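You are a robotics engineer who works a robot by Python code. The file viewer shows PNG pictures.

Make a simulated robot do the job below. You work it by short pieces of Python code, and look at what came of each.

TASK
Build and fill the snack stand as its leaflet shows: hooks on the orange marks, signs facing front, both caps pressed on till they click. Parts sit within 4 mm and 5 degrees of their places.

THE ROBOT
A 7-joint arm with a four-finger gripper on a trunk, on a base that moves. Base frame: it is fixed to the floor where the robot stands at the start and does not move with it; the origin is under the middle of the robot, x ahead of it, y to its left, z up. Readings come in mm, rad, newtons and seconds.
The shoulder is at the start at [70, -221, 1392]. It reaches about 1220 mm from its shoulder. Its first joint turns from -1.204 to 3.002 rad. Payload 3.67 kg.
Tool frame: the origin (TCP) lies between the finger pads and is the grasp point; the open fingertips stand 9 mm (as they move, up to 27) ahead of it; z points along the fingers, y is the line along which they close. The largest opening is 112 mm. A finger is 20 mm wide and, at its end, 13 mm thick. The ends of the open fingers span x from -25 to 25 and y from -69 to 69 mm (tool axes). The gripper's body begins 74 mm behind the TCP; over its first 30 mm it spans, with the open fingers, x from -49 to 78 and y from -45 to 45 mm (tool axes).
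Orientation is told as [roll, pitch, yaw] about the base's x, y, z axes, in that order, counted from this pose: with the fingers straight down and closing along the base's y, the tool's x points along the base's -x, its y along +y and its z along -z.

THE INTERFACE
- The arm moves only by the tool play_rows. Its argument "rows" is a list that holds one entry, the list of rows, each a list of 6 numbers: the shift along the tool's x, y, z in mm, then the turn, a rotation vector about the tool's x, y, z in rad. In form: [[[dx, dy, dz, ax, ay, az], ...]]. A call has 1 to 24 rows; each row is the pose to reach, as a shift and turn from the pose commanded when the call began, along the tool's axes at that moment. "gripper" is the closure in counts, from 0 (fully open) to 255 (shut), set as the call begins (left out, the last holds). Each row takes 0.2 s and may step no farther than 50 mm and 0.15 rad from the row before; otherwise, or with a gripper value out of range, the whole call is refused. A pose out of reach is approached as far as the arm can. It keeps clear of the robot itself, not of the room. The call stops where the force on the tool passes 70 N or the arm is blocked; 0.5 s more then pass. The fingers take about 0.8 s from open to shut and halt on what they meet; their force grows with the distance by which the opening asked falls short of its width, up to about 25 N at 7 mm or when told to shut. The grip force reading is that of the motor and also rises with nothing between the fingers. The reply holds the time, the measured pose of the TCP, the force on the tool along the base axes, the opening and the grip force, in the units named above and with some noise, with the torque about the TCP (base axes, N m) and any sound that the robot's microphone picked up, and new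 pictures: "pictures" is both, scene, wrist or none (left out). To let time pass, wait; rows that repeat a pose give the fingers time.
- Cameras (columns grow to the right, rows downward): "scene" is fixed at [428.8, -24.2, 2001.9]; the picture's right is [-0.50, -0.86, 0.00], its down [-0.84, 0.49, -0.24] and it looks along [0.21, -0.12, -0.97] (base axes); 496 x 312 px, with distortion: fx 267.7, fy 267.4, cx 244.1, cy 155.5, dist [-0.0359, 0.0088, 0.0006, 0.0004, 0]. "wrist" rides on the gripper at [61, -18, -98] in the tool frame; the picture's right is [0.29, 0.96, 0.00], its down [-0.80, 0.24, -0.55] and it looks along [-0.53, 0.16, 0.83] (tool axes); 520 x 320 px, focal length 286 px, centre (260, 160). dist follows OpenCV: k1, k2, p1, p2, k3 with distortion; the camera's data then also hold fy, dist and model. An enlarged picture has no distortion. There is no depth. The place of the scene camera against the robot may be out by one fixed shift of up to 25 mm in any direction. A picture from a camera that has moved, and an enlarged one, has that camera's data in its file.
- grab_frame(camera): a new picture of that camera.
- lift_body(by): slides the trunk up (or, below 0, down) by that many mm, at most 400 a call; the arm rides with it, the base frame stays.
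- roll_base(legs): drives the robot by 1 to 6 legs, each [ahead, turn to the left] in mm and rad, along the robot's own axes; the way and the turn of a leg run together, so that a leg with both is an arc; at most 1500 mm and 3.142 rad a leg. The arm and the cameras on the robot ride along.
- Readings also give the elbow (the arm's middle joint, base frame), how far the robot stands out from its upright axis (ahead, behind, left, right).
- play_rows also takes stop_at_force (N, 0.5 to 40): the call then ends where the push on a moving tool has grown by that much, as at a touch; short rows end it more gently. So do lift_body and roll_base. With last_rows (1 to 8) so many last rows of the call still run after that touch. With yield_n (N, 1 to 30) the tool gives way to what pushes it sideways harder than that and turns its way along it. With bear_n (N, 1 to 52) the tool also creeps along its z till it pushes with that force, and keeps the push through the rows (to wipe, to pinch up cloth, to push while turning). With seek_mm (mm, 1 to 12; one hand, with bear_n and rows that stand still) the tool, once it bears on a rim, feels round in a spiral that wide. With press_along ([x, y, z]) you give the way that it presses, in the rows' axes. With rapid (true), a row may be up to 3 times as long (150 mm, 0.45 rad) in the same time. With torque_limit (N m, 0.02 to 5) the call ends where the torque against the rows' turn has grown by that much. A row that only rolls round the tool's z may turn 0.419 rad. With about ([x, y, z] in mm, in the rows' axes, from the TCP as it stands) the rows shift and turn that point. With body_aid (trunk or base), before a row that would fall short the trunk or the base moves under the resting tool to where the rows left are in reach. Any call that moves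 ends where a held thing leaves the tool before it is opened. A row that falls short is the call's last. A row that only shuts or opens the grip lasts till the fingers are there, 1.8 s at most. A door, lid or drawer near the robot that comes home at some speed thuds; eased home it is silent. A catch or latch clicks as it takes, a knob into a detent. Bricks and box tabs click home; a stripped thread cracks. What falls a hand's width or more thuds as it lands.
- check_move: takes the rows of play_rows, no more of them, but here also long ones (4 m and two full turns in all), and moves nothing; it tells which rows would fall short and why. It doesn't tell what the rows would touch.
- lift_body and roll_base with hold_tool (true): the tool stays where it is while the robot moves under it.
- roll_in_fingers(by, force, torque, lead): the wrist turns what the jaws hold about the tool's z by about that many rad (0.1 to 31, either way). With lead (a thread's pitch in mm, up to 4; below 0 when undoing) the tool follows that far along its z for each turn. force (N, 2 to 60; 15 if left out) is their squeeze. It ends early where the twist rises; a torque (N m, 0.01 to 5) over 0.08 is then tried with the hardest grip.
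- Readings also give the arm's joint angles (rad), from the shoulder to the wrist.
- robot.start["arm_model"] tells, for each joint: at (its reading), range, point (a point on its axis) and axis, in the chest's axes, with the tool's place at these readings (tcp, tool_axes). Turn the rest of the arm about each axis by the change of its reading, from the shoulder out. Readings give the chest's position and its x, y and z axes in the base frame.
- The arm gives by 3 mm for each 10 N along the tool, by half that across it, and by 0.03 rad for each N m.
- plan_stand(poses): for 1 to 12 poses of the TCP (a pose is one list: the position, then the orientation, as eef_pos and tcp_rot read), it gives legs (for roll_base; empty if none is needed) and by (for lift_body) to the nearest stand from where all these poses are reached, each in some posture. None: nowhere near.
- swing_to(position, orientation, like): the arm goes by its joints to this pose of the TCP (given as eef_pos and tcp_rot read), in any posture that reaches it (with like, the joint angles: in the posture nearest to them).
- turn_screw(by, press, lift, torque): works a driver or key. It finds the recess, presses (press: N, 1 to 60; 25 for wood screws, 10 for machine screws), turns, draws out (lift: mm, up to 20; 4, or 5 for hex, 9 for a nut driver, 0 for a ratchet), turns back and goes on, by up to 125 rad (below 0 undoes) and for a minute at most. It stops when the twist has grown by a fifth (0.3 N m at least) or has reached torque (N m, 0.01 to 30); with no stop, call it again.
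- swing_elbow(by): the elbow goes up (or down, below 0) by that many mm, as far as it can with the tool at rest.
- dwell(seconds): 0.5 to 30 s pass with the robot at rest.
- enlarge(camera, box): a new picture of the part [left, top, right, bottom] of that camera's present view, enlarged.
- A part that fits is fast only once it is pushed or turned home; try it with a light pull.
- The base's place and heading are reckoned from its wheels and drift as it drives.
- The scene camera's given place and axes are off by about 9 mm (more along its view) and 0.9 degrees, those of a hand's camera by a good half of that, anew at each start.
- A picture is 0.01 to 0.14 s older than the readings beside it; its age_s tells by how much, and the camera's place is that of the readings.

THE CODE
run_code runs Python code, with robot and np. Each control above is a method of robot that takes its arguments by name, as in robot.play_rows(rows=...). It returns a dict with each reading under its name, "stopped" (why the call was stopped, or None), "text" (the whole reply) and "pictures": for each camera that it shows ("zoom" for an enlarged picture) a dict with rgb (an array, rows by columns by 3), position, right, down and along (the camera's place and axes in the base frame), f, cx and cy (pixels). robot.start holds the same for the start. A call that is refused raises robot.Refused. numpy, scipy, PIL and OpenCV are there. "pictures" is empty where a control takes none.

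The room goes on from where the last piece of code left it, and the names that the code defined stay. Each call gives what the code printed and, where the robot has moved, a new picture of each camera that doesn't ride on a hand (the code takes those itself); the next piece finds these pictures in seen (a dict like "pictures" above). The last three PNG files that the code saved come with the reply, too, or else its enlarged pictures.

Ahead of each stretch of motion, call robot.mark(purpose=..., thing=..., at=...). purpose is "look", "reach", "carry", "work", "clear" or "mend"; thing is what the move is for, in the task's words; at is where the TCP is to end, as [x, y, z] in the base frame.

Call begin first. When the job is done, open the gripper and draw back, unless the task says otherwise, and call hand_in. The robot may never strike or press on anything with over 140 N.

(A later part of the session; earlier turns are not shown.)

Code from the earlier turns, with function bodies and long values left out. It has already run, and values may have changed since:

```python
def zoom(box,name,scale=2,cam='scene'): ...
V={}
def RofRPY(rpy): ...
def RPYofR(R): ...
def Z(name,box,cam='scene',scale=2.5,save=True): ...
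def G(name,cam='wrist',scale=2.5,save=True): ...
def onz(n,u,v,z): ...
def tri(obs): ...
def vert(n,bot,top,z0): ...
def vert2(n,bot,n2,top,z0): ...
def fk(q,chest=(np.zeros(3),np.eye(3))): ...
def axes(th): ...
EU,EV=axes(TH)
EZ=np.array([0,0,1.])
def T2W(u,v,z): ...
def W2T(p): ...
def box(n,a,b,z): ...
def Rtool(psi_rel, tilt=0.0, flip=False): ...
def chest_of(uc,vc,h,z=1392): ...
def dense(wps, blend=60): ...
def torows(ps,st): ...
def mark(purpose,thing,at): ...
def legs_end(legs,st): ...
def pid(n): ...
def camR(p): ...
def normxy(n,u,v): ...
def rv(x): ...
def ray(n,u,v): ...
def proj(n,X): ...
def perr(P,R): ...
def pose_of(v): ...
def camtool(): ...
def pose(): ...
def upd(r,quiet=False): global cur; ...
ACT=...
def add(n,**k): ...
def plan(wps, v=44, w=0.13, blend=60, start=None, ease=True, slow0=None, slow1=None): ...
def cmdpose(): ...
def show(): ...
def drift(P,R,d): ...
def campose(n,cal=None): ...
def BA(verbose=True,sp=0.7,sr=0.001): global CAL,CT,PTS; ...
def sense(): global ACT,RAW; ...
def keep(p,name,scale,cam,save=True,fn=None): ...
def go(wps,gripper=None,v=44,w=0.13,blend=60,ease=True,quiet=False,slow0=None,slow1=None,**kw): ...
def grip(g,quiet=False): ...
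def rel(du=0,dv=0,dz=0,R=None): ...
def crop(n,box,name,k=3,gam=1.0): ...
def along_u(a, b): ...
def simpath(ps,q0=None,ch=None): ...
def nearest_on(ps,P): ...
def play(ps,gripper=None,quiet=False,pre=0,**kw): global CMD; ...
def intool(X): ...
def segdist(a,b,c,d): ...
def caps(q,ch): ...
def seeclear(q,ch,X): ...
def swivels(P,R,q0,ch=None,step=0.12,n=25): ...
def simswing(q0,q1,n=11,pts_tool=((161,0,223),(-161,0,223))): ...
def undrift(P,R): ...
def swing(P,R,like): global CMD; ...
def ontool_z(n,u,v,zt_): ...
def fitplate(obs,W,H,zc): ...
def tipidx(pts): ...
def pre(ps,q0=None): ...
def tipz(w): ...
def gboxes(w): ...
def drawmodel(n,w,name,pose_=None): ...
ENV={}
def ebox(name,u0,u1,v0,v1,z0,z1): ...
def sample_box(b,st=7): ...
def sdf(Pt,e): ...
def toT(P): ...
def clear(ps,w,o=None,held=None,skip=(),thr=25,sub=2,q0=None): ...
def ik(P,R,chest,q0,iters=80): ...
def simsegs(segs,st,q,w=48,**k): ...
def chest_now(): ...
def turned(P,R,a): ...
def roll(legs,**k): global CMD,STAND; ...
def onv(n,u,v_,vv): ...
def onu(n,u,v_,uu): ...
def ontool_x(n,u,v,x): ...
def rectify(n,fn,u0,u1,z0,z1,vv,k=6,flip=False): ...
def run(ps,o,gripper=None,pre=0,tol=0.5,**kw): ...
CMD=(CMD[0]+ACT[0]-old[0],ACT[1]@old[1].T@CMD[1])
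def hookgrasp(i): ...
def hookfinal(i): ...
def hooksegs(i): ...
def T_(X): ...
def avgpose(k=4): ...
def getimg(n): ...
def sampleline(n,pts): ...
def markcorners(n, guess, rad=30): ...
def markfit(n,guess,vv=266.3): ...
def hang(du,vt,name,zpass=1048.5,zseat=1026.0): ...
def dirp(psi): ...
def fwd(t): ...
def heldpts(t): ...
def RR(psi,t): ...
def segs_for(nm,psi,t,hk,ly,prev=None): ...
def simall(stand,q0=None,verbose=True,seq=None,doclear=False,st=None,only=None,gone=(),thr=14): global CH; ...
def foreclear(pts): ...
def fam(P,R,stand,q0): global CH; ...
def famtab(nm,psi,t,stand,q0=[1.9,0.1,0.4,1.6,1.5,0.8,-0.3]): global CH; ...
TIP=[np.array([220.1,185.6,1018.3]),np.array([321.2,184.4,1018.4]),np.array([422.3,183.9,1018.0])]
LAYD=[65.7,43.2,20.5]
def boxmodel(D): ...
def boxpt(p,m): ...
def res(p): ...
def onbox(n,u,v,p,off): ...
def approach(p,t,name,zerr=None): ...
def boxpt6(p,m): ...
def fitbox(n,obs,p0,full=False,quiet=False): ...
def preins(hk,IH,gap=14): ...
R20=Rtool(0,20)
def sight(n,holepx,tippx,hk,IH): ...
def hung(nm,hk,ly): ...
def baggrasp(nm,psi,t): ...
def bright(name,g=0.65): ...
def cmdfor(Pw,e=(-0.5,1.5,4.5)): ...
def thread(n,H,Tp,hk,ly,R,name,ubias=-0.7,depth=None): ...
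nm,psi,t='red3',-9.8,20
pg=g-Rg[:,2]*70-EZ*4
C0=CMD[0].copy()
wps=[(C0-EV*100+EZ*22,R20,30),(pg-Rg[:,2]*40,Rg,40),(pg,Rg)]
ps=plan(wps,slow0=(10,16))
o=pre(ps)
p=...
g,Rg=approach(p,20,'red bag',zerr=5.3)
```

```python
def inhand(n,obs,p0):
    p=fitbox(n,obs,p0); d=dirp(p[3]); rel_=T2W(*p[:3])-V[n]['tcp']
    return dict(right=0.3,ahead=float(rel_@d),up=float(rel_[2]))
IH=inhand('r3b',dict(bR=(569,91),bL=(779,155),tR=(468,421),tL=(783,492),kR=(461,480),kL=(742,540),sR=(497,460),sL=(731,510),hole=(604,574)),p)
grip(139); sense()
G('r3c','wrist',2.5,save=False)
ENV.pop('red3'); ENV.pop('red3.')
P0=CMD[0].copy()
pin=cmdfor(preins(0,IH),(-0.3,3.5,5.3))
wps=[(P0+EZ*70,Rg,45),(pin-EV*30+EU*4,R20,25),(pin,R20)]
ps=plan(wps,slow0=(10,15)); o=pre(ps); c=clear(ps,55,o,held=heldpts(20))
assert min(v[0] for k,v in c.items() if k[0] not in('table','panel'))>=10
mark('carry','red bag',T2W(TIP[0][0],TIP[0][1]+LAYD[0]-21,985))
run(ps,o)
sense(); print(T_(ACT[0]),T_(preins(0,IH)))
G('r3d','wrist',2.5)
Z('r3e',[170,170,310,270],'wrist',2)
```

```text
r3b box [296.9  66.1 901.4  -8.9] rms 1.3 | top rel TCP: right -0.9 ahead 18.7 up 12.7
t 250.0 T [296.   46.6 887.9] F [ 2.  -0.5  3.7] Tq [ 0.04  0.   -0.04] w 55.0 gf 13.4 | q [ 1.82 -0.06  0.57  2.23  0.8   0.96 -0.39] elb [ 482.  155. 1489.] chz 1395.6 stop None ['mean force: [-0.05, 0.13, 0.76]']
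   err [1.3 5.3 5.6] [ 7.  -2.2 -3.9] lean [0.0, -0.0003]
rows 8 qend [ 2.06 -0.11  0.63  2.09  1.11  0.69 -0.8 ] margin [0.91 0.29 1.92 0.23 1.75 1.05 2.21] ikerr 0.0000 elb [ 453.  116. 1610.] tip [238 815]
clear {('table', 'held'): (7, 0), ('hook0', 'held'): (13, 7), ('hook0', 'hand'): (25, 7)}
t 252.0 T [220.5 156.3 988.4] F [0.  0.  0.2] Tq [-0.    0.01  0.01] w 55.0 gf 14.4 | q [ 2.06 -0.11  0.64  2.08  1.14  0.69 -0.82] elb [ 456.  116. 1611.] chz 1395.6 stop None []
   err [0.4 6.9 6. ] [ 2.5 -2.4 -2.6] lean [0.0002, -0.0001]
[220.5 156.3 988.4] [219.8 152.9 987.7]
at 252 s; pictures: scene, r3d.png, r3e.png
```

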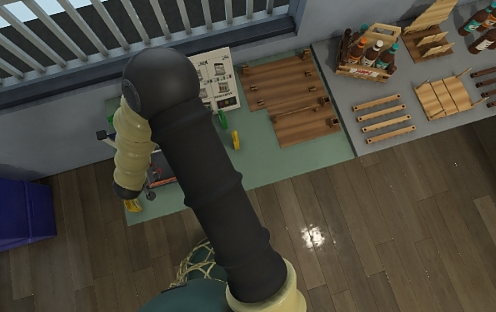

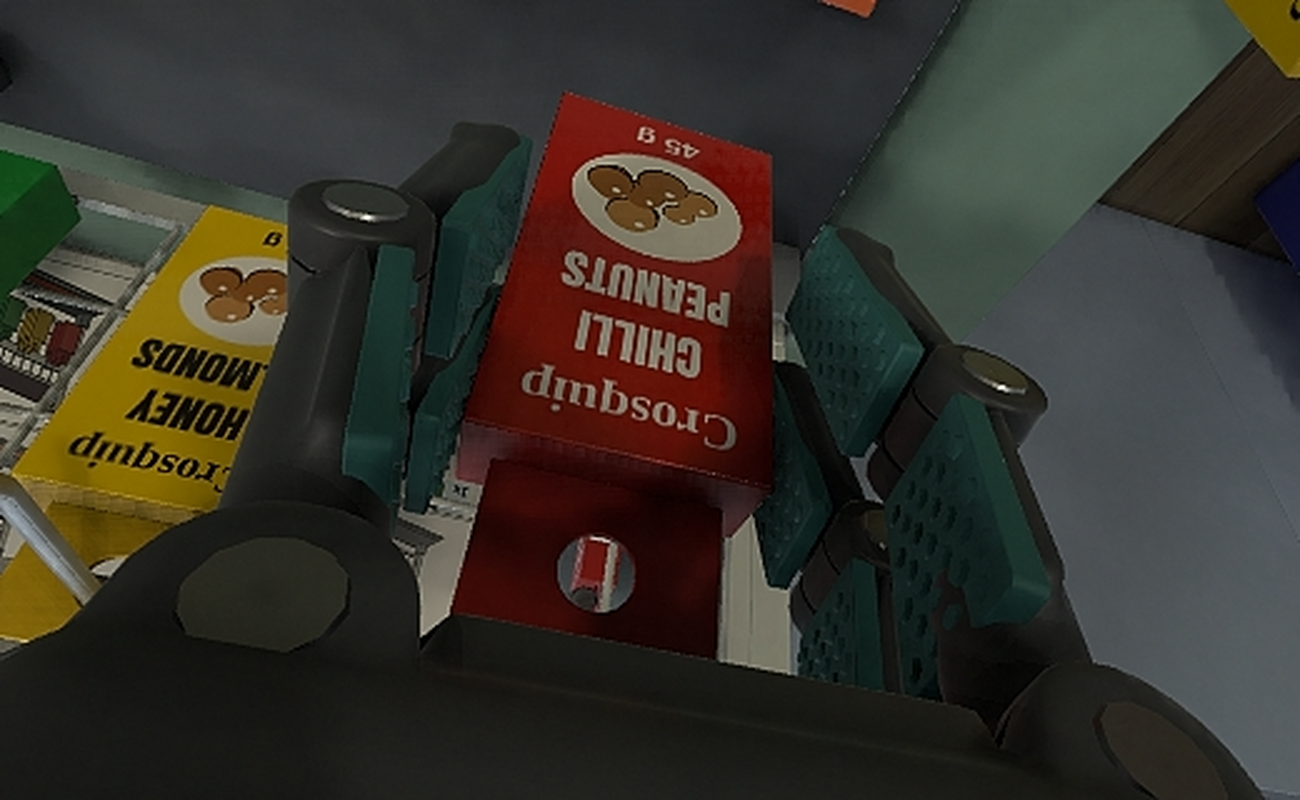

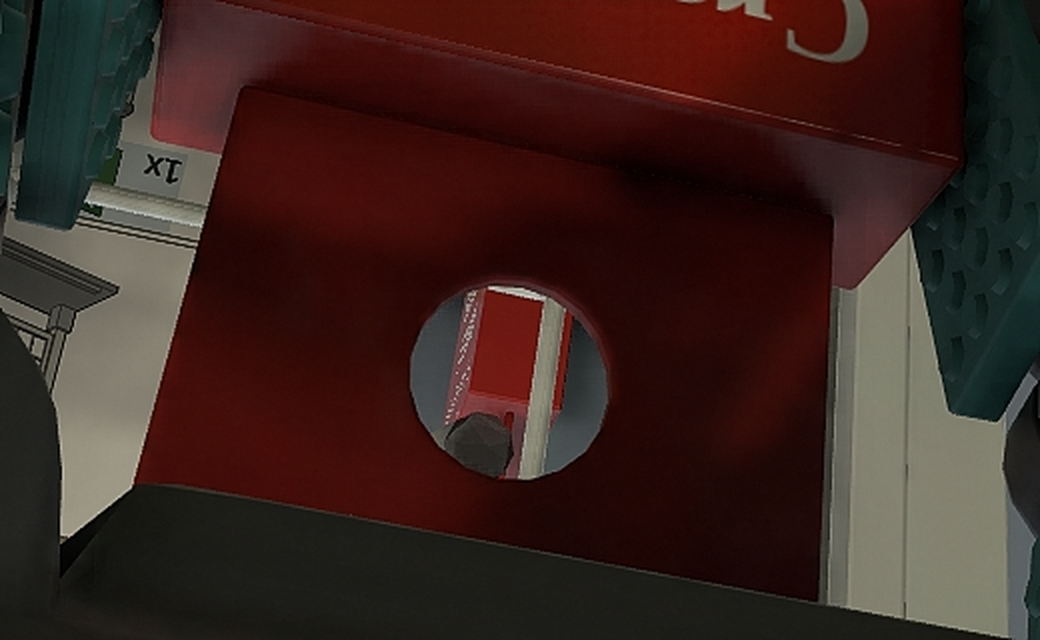

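```python
H,Tp=sight('r3e',(510,384),(479,444),0,IH)
Pf=T2W(TIP[0][0],TIP[0][1]+LAYD[0]-IH['ahead'],983)
for w_ in (55,62,66): clear([(Pf,R20)],w_,skip=('hook0','panel','grid','header'),thr=15)
def thread(n,H,Tp,hk,ly,R,name,ubias=-0.4,depth=None):
    C0=CMD[0].copy(); du=Tp[0]-H[0]; dz=Tp[2]-H[2]; gap=Tp[1]-H[1]; D=LAYD[ly] if depth is None else depth; L=gap+D
    def Pq(s,z): return (C0+EU*(du*min(1,s/max(gap-5,1))+ubias*s/80)+EV*s+EZ*z,R)
    zt=dz-0.8; zr=dz-3.2; zf=dz-5.8
    N=int(np.ceil((L-1.5)/5.0)); S=np.linspace(0,L-1.5,N+1)[1:]
    ps=[]
    for s in S:
        z=np.interp(s,[0,max(gap-5,1),gap+3,gap+14,L-7,L] if L-7>gap+14 else [0,max(gap-5,1),gap+3,gap+12,gap+13,L],[0,zt,zt,zr,zr,zr-1.5])
        ps.append(Pq(s,z))
    ps+=[Pq(L,zf)]
    mark('carry',name,ps[-1][0])
    r=play(ps,stop_at_force=3)
    sense(); print('rows',len(ps),'hole now',np.round(W2T(ACT[0])+H-W2T(V[n]['tcp']),1),'aim',np.round(Tp+[0,D,-5.8],1))
    return r
r=thread('r3e',H,Tp,0,0,R20,'red bag',depth=65.3)
G('r3f','wrist',2.5)
```

```text
tcp [220.5 156.3 988.4] hole [ 221.   175.  1018.1] tip [ 220.9  185.6 1018.3] nominal [ 220.1  185.6 1018.3] tip-hole [-0.  10.6  0.2]
clear {('postL', 'hand'): (2, 0)}
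clear {('postL', 'hand'): (2, 0)}
clear {('postL', 'hand'): (2, 0)}
t 255.6 T [218.8 230.3 983.4] F [ 0.8  0.2 -0.3] Tq [0.   0.   0.01] w 55.0 gf 14.0 | q [ 2.06 -0.11  0.58  1.93  1.26  0.6  -1.01] elb [ 455.  120. 1610.] chz 1395.6 stop None []
   err [-0.8  5.   6.6] [ 2.9 -4.9 -3.7] lean [0.0001, -0.0002]
rows 16 hole now [ 219.3  249.  1013.1] aim [ 220.9  250.9 1012.5]
at 256 s; pictures: scene, r3f.png
```

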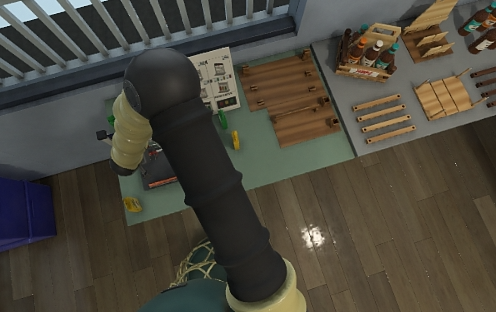

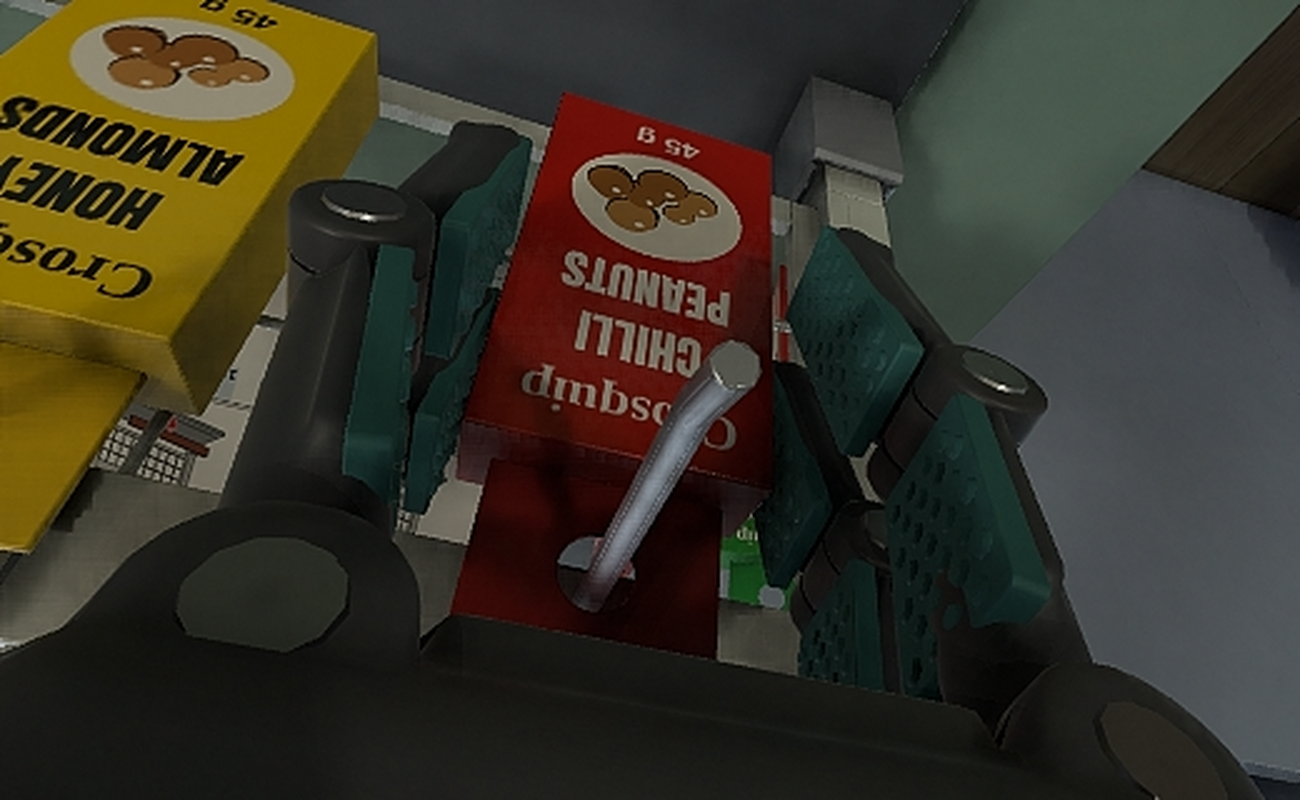

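```python
mark('clear','red bag',T2W(220,129,1005))
grip(106); sense()
G('r3g','wrist',2.5)
hung('red3',0,0)
nm,psi,t='yel2',84.6,14
g,Rg=baggrasp(nm,psi,t); pg=g-Rg[:,2]*70-EZ*5
C0=CMD[0].copy()
wps=[(C0-EV*105+EZ*22,R20,25),(T2W(560,130,1010),Rtool(60,15),90),(pg-Rg[:,2]*50,Rg,40),(pg,Rg)]
ps=plan(wps,slow0=(10,16)); o=pre(ps); c=clear(ps,66,o)
for x in o: print(np.round(x[0],2))
```

```text
t 256.2 T [218.8 230.3 983. ] F [ 0.7  0.3 -0.2] Tq [-0.04 -0.02  0.01] w 65.6 gf 0.1 | q [ 2.05 -0.11  0.58  1.93  1.26  0.6  -1.01] elb [ 455.  120. 1610.] chz 1395.6 stop None ['mean force: [-0.08, 0.16, 0.12]']
   err [-0.8  4.9  6.2] [ 3.  -4.8 -3.3] lean [0.0001, -0.0001]
rows 19 qend [ 2.13  0.41  0.03  1.93 -0.03 -0.23 -1.78] margin [0.69 0.29 1.92 0.19 1.61 1.3  1.23] ikerr 0.0001 elb [ 741.   69. 1619.] tip [713 870]
clear {('postL', 'hand'): (4, 0), ('panel', 'hand'): (10, 0), ('hook0', 'hand'): (11, 2), ('grid', 'hand'): (10, 0), ('header', 'hand'): (22, 0), ('hung_yel3', 'hand'): (20, 0), ('hung_red3', 'hand'): (4, 0), ('hook2', 'hand'): (14, 8), ('yel2', 'hand'): (14, 18)}
[ 2.06 -0.11  0.59  1.94  1.25  0.61 -0.99]
[ 2.06 -0.11  0.6   1.97  1.23  0.62 -0.96]
[ 2.07 -0.11  0.62  2.03  1.19  0.65 -0.89]
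[ 2.08 -0.11  0.65  2.11  1.13  0.69 -0.8 ]
[ 2.09 -0.08  0.64  2.18  1.05  0.7  -0.77]
[ 2.11 -0.02  0.58  2.23  0.94  0.65 -0.85]
[ 2.13  0.05  0.51  2.27  0.82  0.59 -0.93]
[ 2.15  0.12  0.43  2.3   0.71  0.52 -1.03]
[ 2.18  0.18  0.35  2.32  0.6   0.44 -1.13]
[ 2.21  0.24  0.27  2.32  0.49  0.36 -1.23]
[ 2.24  0.29  0.19  2.31  0.39  0.27 -1.33]
[ 2.26  0.32  0.12  2.29  0.3   0.17 -1.42]
[ 2.27  0.34  0.07  2.25  0.22  0.08 -1.5 ]
[ 2.28  0.37  0.01  2.19  0.14 -0.03 -1.59]
[ 2.27  0.39 -0.01  2.1   0.06 -0.13 -1.66]
[ 2.25  0.4  -0.01  2.02 -0.   -0.22 -1.73]
[ 2.21  0.41  0.01  1.97 -0.04 -0.26 -1.77]
[ 2.16  0.42  0.02  1.94 -0.03 -0.24 -1.78]
[ 2.13  0.41  0.03  1.93 -0.03 -0.23 -1.78]
at 256 s; pictures: scene, r3g.png
```

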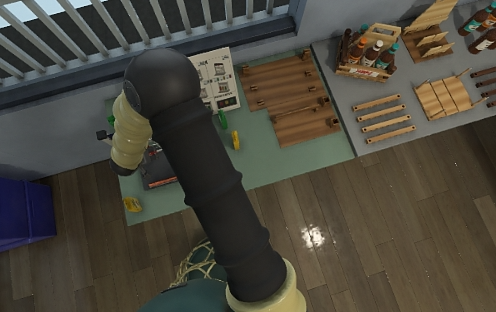

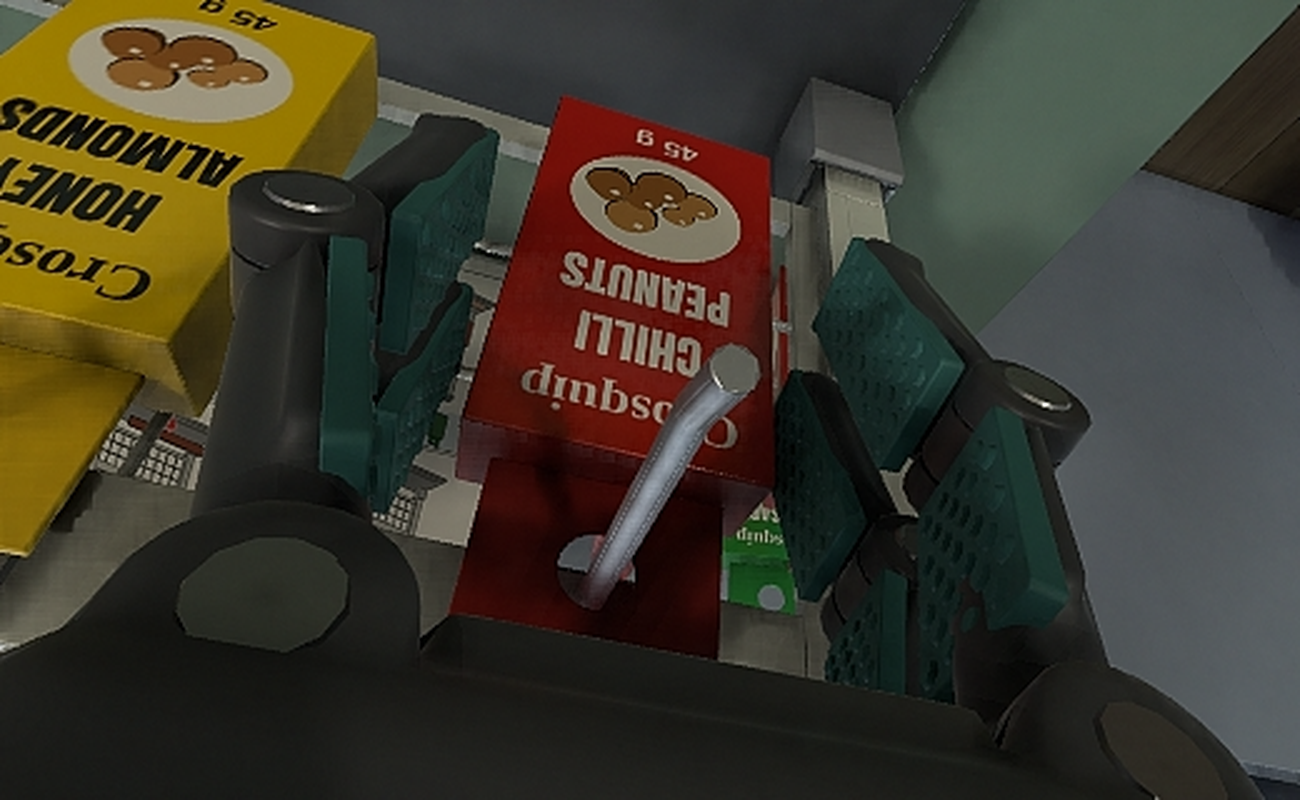

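```python
wps=[(C0-EV*110+EZ*22,R20,25),(T2W(560,112,1010),Rtool(60,15),90),(pg-Rg[:,2]*50,Rg,40),(pg,Rg)]
ps=plan(wps,slow0=(10,16)); o=pre(ps); c=clear(ps,66,o)
mark('reach','yellow bag',g)
run(ps,o)
sense(); perr(pg,Rg)
G('y2a','wrist',2.5)
Z('y2z',[130,20,390,190],'wrist',2.5); bright('y2z')
```

```text
rows 19 qend [ 2.13  0.42  0.04  1.93 -0.06 -0.23 -1.75] margin [0.68 0.29 1.92 0.16 1.61 1.29 1.25] ikerr 0.0001 elb [ 743.   68. 1619.] tip [716 869]
clear {('postL', 'hand'): (4, 0), ('panel', 'hand'): (10, 0), ('hook0', 'hand'): (11, 2), ('grid', 'hand'): (10, 0), ('header', 'hand'): (22, 0), ('hung_yel3', 'hand'): (20, 0), ('hung_red3', 'hand'): (4, 0), ('yel2', 'hand'): (14, 18)}
t 260.6 T [619.6 225.5 956.8] F [-0.7  0.1  0. ] Tq [ 0.01 -0.01 -0.03] w 65.6 gf 0.0 | q [ 2.14  0.41  0.03  1.93 -0.04 -0.23 -1.77] elb [ 740.   67. 1624.] chz 1395.2 stop None []
   err [-0.7  2.6  5.4] [ 5.9  2.7 -8.7] lean [0.0001, -0.0006]
at 261 s; pictures: scene, y2a.png, y2z.png
```

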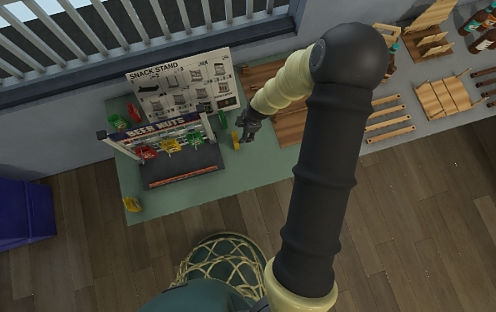

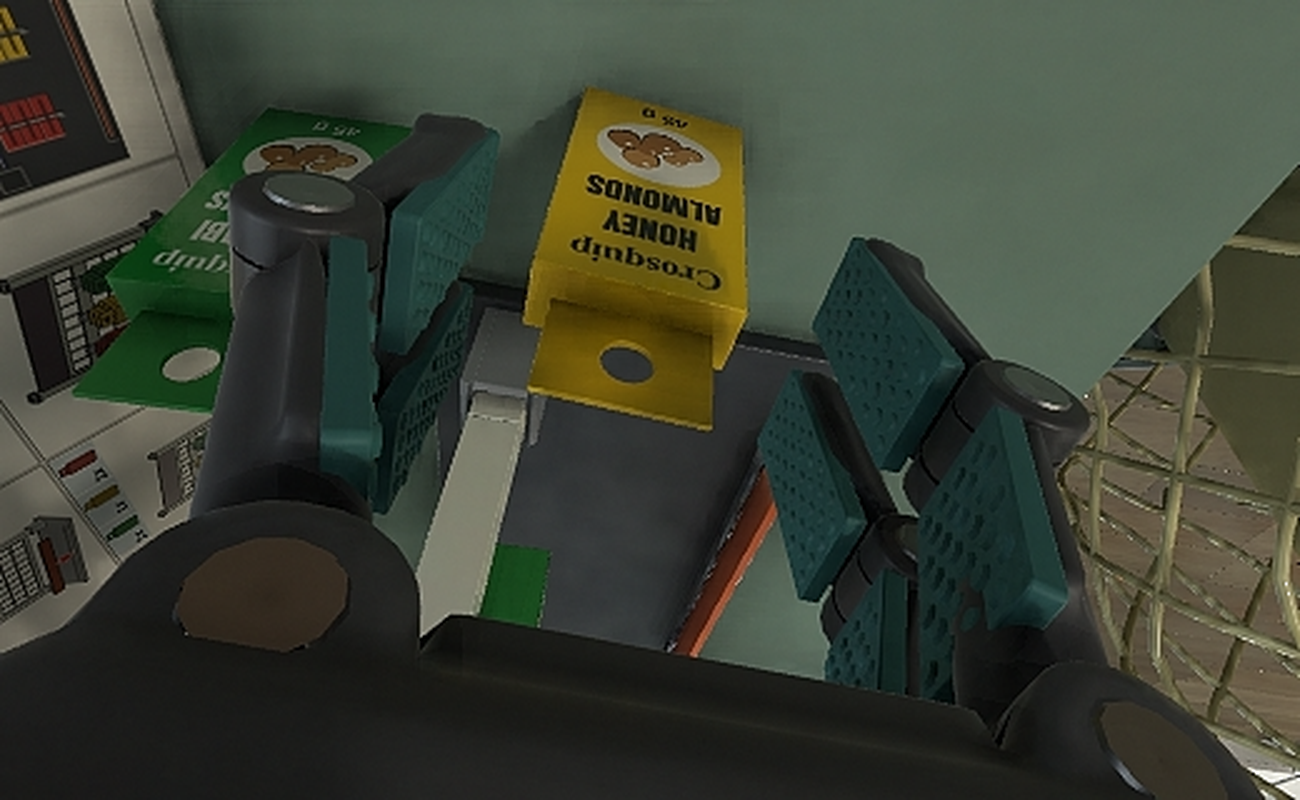

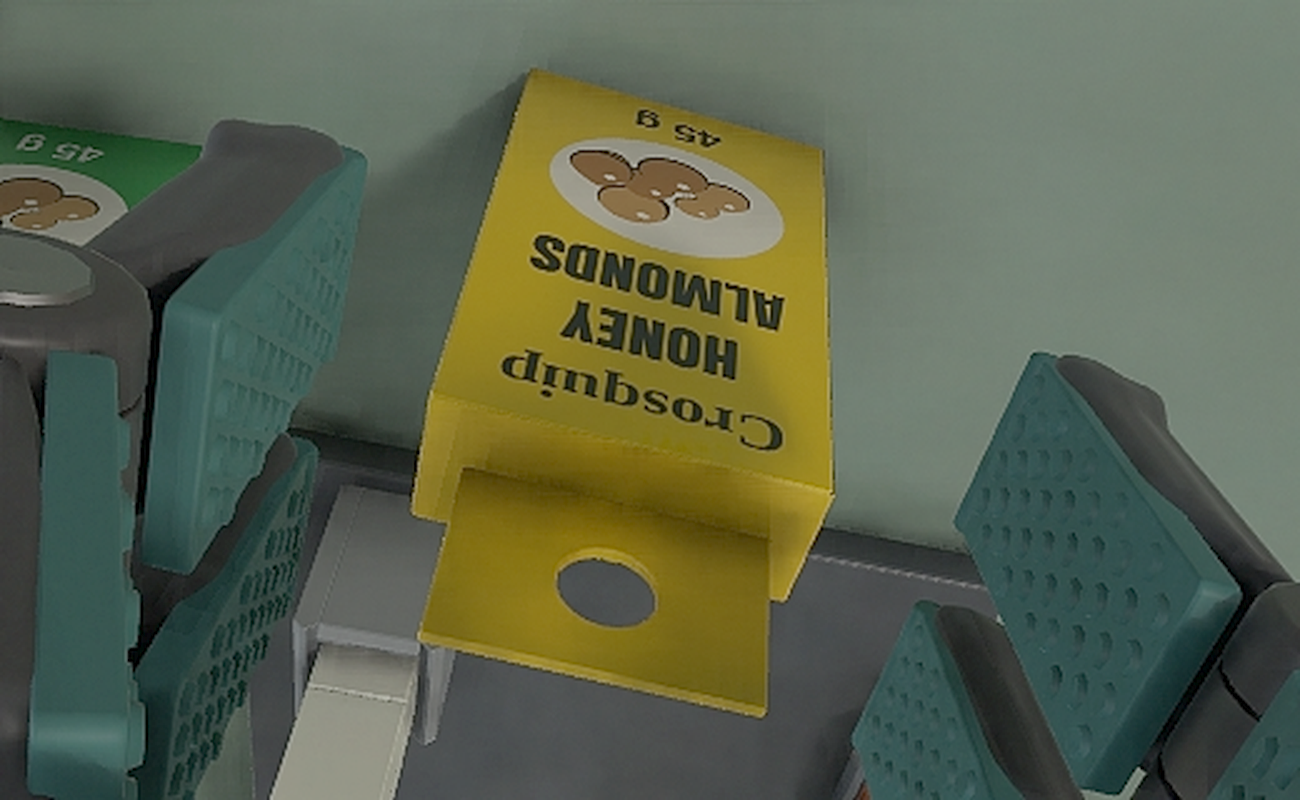

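```python
print(np.round(ontool_x('y3d',531,140,25),1),np.round(ontool_x('y3d',829,227,25),1),np.round(ontool_x('y3d',786,315,5),1),np.round(ontool_x('y3d',779,362,-5),1),np.round(ontool_x('y3d',500,288,-5),1))
p=fitbox('y2z',dict(bR=(530,69),bL=(823,151),tR=(430,392),tL=(834,493),kR=(411,514),kL=(784,602),sR=(463,467),sL=(769,541),uR=(419,635),uL=(766,708),hole=(607,587)),[584,226,901.5,85])
```

```text
[ 25.  -28.2  25.4] [25.  28.7 25.9] [ 5.  28.4 27.2] [-5.  30.7 25.7] [ -5.  -28.7  26.4]
y2z box [582.8 226.9 901.7  85.9] rms 2.1 | top rel TCP: right -1.2 ahead 36.8 up -55.1
at 261 s; pictures: none, as the robot has not moved
```

```python
def fwd(t): a=np.radians(t); return 25*np.cos(a)+26*np.sin(a)-10.65+1.2
print(fwd(14),fwd(25),fwd(0))
g,Rg=approach(p,14,'yellow bag',zerr=5.5)
G('y2b','wrist',2.5)
```

```text
21.09736244249127 24.195769481174434 15.549999999999999
t 262.4 T [603.6 225.8 888.7] F [ 0.2  0.1 -0.2] Tq [ 0.02 -0.03 -0.01] w 65.6 gf 0.1 | q [ 2.    0.41  0.09  1.86 -0.06 -0.18 -1.77] elb [ 737.   97. 1560.] chz 1395.2 stop None []
   err [-1.   3.   5.5] [ 3.6  1.5 -3.2] lean [0.0001, -0.0004]
arrival: right 0.4 ahead 0.3 up 0.0
at 262 s; pictures: scene, y2b.png
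```

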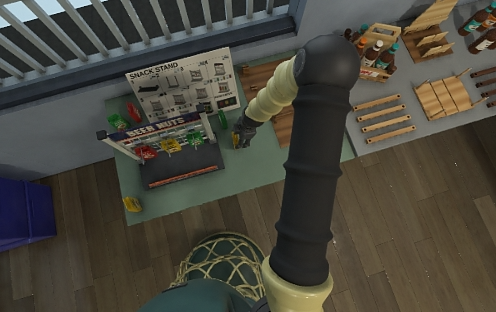

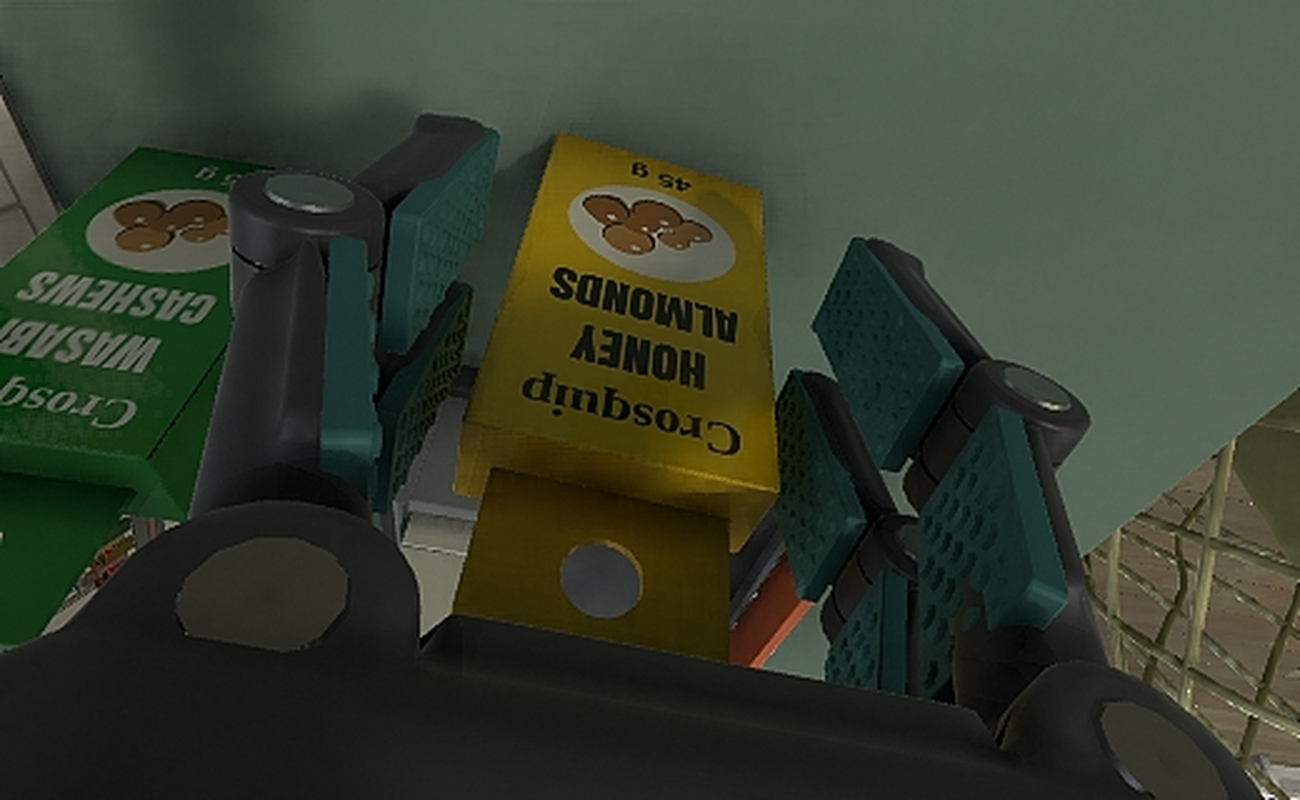

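```python
IH=inhand('y2b',dict(bR=(558,133),bL=(761,190),tR=(464,420),tL=(779,492),kR=(453,489),kL=(737,553),sR=(492,468),sL=(729,519),hole=(602,578)),p)
grip(139); sense()
G('y2c','wrist',2.5,save=False)
ENV.pop('yel2'); ENV.pop('yel2.')
R14=Rtool(0,14)
P0=CMD[0].copy()
pin=cmdfor(preins(1,IH,gap=10)+EZ*1.5,(-0.3,3.3,5.3))
wps=[(P0+EZ*45,Rg,30),(T2W(545,125,980),Rtool(30,14),70),(pin-EV*25+EU*8,R14,22),(pin,R14)]
ps=plan(wps,slow0=(10,15)); o=pre(ps); c=clear(ps,55,o,held=heldpts(14))
assert min(v[0] for k,v in c.items() if k[0] not in('table','panel'))>=9
mark('carry','yellow bag',T2W(TIP[1][0],TIP[1][1]+LAYD[1]-21,985))
run(ps,o)
sense(); print(T_(ACT[0]),T_(preins(1,IH,10)))
G('y2d','wrist',2.5)
Z('y2e',[170,170,310,270],'wrist',2)
```

```text
y2b box [583.5 226.9 900.9  85.9] rms 2.1 | top rel TCP: right -0.3 ahead 20.1 up 12.1
t 263.2 T [602.9 224.4 887.7] F [ 0.2 -0.   0.6] Tq [-0.   -0.02  0.  ] w 54.9 gf 14.3 | q [ 2.    0.41  0.09  1.86 -0.06 -0.18 -1.77] elb [ 739.   94. 1562.] chz 1395.2 stop None ['mean force: [-0.47, 0.08, 0.57]']
   err [-1.8  1.6  4.5] [ 4.   3.7 -3.9] lean [0.0001, -0.0006]
rows 18 qend [ 2.13 -0.02  0.48  2.17  1.1   0.51 -0.87] margin [0.78 0.39 2.08 0.21 1.76 1.45 1.23] ikerr 0.0001 elb [ 509.  106. 1643.] tip [695 893]
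clear {('table', 'held'): (7, 0), ('hook1', 'held'): (11, 17), ('hook1', 'hand'): (20, 17)}
t 267.3 T [322.2 155.4 991.2] F [ 0.4 -0.2 -0.9] Tq [-0.01  0.01 -0.03] w 54.9 gf 14.2 | q [ 2.14 -0.01  0.48  2.17  1.12  0.51 -0.89] elb [ 512.  107. 1645.] chz 1395.5 stop None []
   err [1.  4.4 6.7] [ 3.  2. -3.] lean [0.0002, -0.0005]
[322.2 155.4 991.2] [320.9 154.3 988.4]
at 267 s; pictures: scene, y2d.png, y2e.png
```

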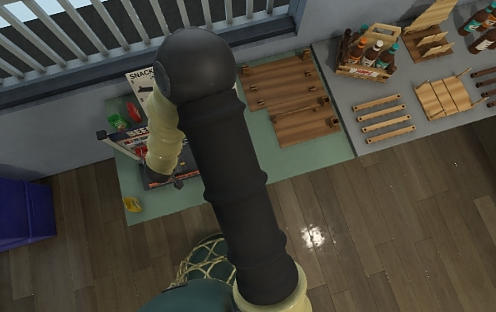

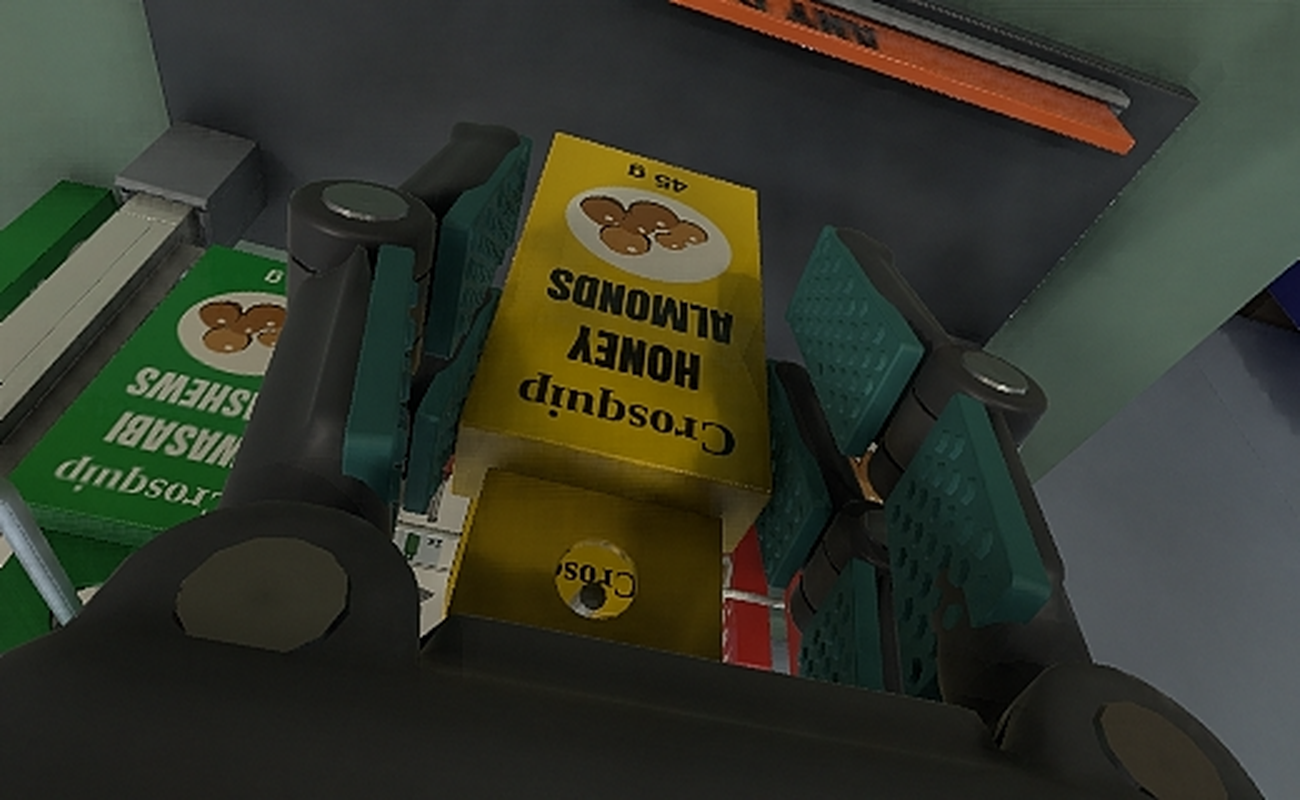

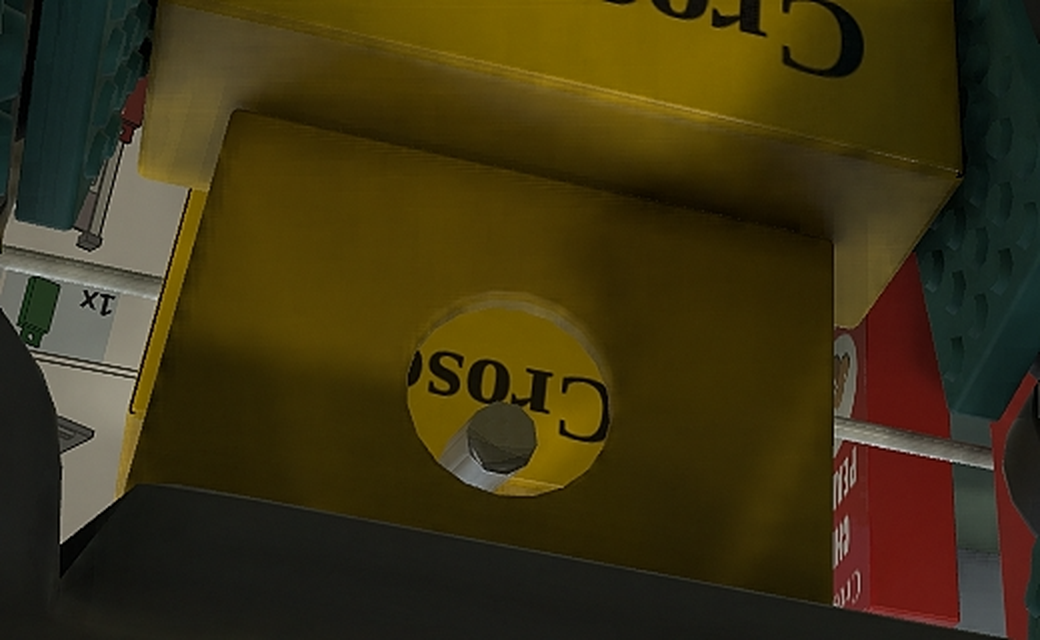

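```python
H,Tp=sight('y2e',(508,401),(502,438),1,IH)
r=thread('y2e',H,Tp,1,1,R14,'yellow bag',depth=42.9)
G('y2f','wrist',2.5)
```

```text
tcp [322.2 155.4 991.2] hole [ 323.1  175.5 1020.9] tip [ 321.8  184.4 1018.9] nominal [ 321.2  184.4 1018.4] tip-hole [-1.3  8.9 -2. ]
t 270.1 T [321.4 208.  982.4] F [ 0.1 -0.2 -0.6] Tq [-0.    0.01 -0.02] w 54.9 gf 13.8 | q [ 2.13 -0.05  0.42  2.05  1.24  0.41 -1.03] elb [ 495.  102. 1645.] chz 1395.7 stop None []
   err [1.7 5.2 5.7] [ 2.7  1.9 -0.4] lean [0.0001, -0.0003]
rows 12 hole now [ 322.2  228.1 1012.1] aim [ 321.8  227.3 1013.1]
at 270 s; pictures: scene, y2f.png
```

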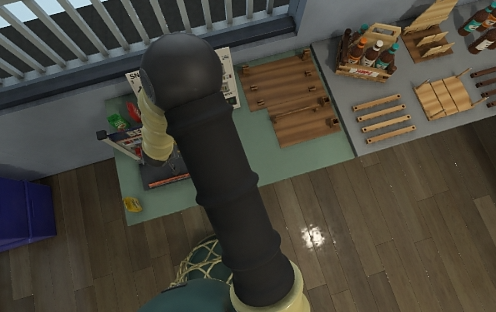

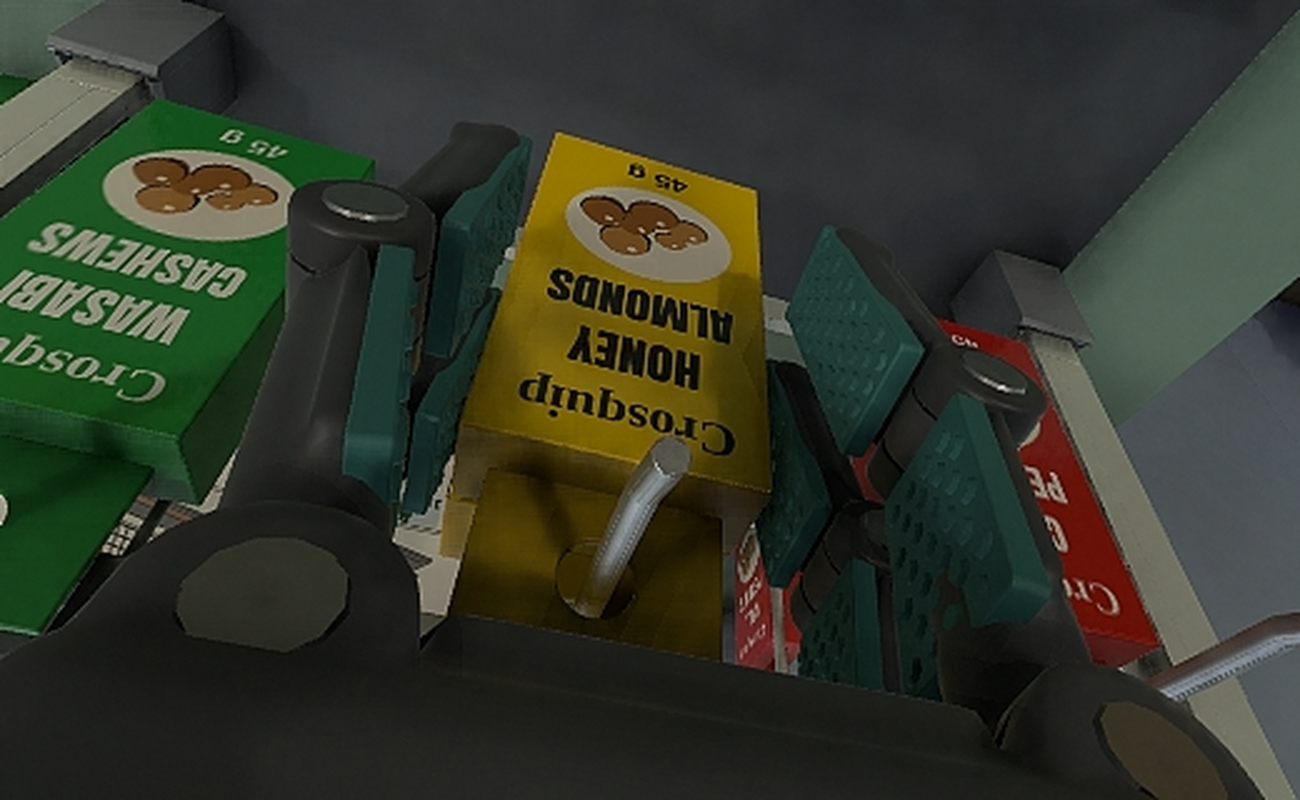

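```python
mark('clear','yellow bag',T2W(321,120,1005))
grip(104); sense()
G('y2g','wrist',2.5)
hung('yel2',1,1)
nm,psi,t='green2',93.5,14
g,Rg=baggrasp(nm,psi,t); pg=g-Rg[:,2]*70-EZ*5.5-EV*2.5
C0=CMD[0].copy()
wps=[(C0-EV*88+EZ*20,R14,25),(T2W(590,112,1010),Rtool(60,14),110),(pg-Rg[:,2]*50,Rg,40),(pg,Rg)]
ps=plan(wps,slow0=(10,16)); o=pre(ps); c=clear(ps,66,o)
```

```text
t 270.7 T [321.5 208.3 982.2] F [0.1 0.7 0.6] Tq [ 0.07 -0.04  0.02] w 67.0 gf 0.0 | q [ 2.13 -0.05  0.42  2.05  1.24  0.4  -1.03] elb [ 495.  102. 1645.] chz 1395.6 stop None ['mean force: [-0.26, 0.2, -0.11]']
   err [1.8 5.5 5.5] [ 2.4  2.1 -0.4] lean [0.0002, -0.0003]
rows 20 qend [ 2.03  0.33  0.12  1.63 -0.04 -0.46 -1.84] margin [0.68 0.36 2.06 0.17 1.64 1.45 1.17] ikerr 0.0001 elb [ 697.  105. 1583.] tip [670 980]
clear {('hook1', 'hand'): (12, 2), ('hung_green3', 'hand'): (23, 0), ('hung_yel3', 'hand'): (9, 0), ('hung_red3', 'hand'): (24, 0), ('hung_yel2', 'hand'): (5, 0), ('green2', 'hand'): (13, 19)}
at 271 s; pictures: scene, y2g.png
```

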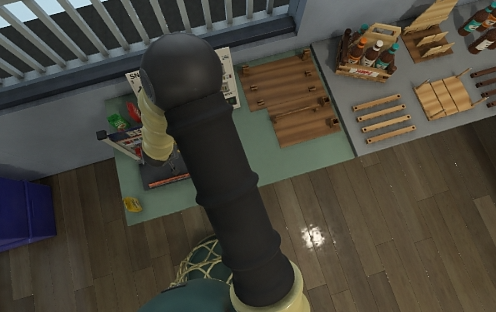

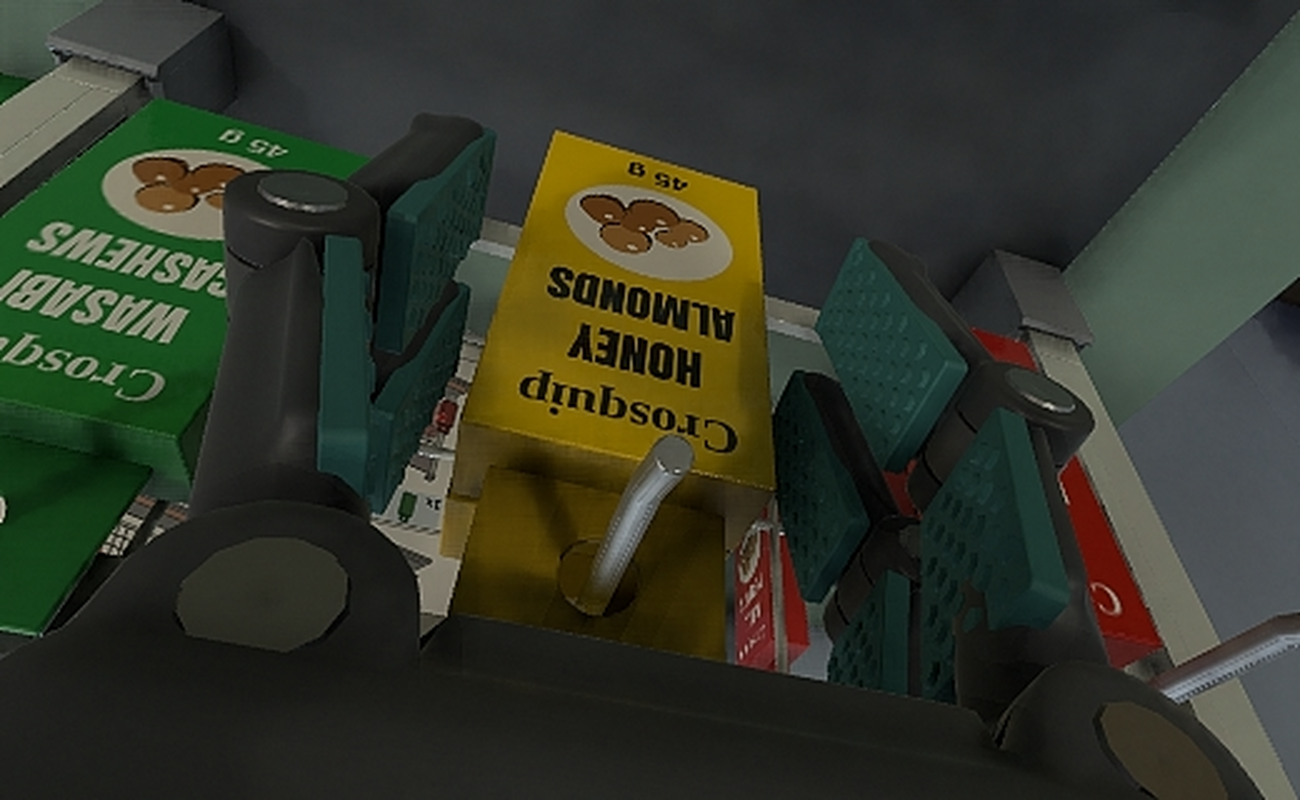

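```python
mark('reach','green bag',g)
run(ps,o)
sense(); perr(pg,Rg)
G('g2a','wrist',2.5)
Z('g2z',[130,20,390,190],'wrist',2.5); bright('g2z')
```

```text
t 275.2 T [593.4 337.7 957.2] F [0.4 0.5 0.5] Tq [ 0.02 -0.04  0.01] w 67.0 gf 0.1 | q [ 2.04  0.32  0.11  1.63 -0.01 -0.47 -1.85] elb [ 694.  104. 1589.] chz 1395.6 stop None []
   err [-0.4  0.6  6.3] [ 1.6 -0.3 -2.9] lean [-0.0001, -0.0003]
at 275 s; pictures: scene, g2a.png, g2z.png
```

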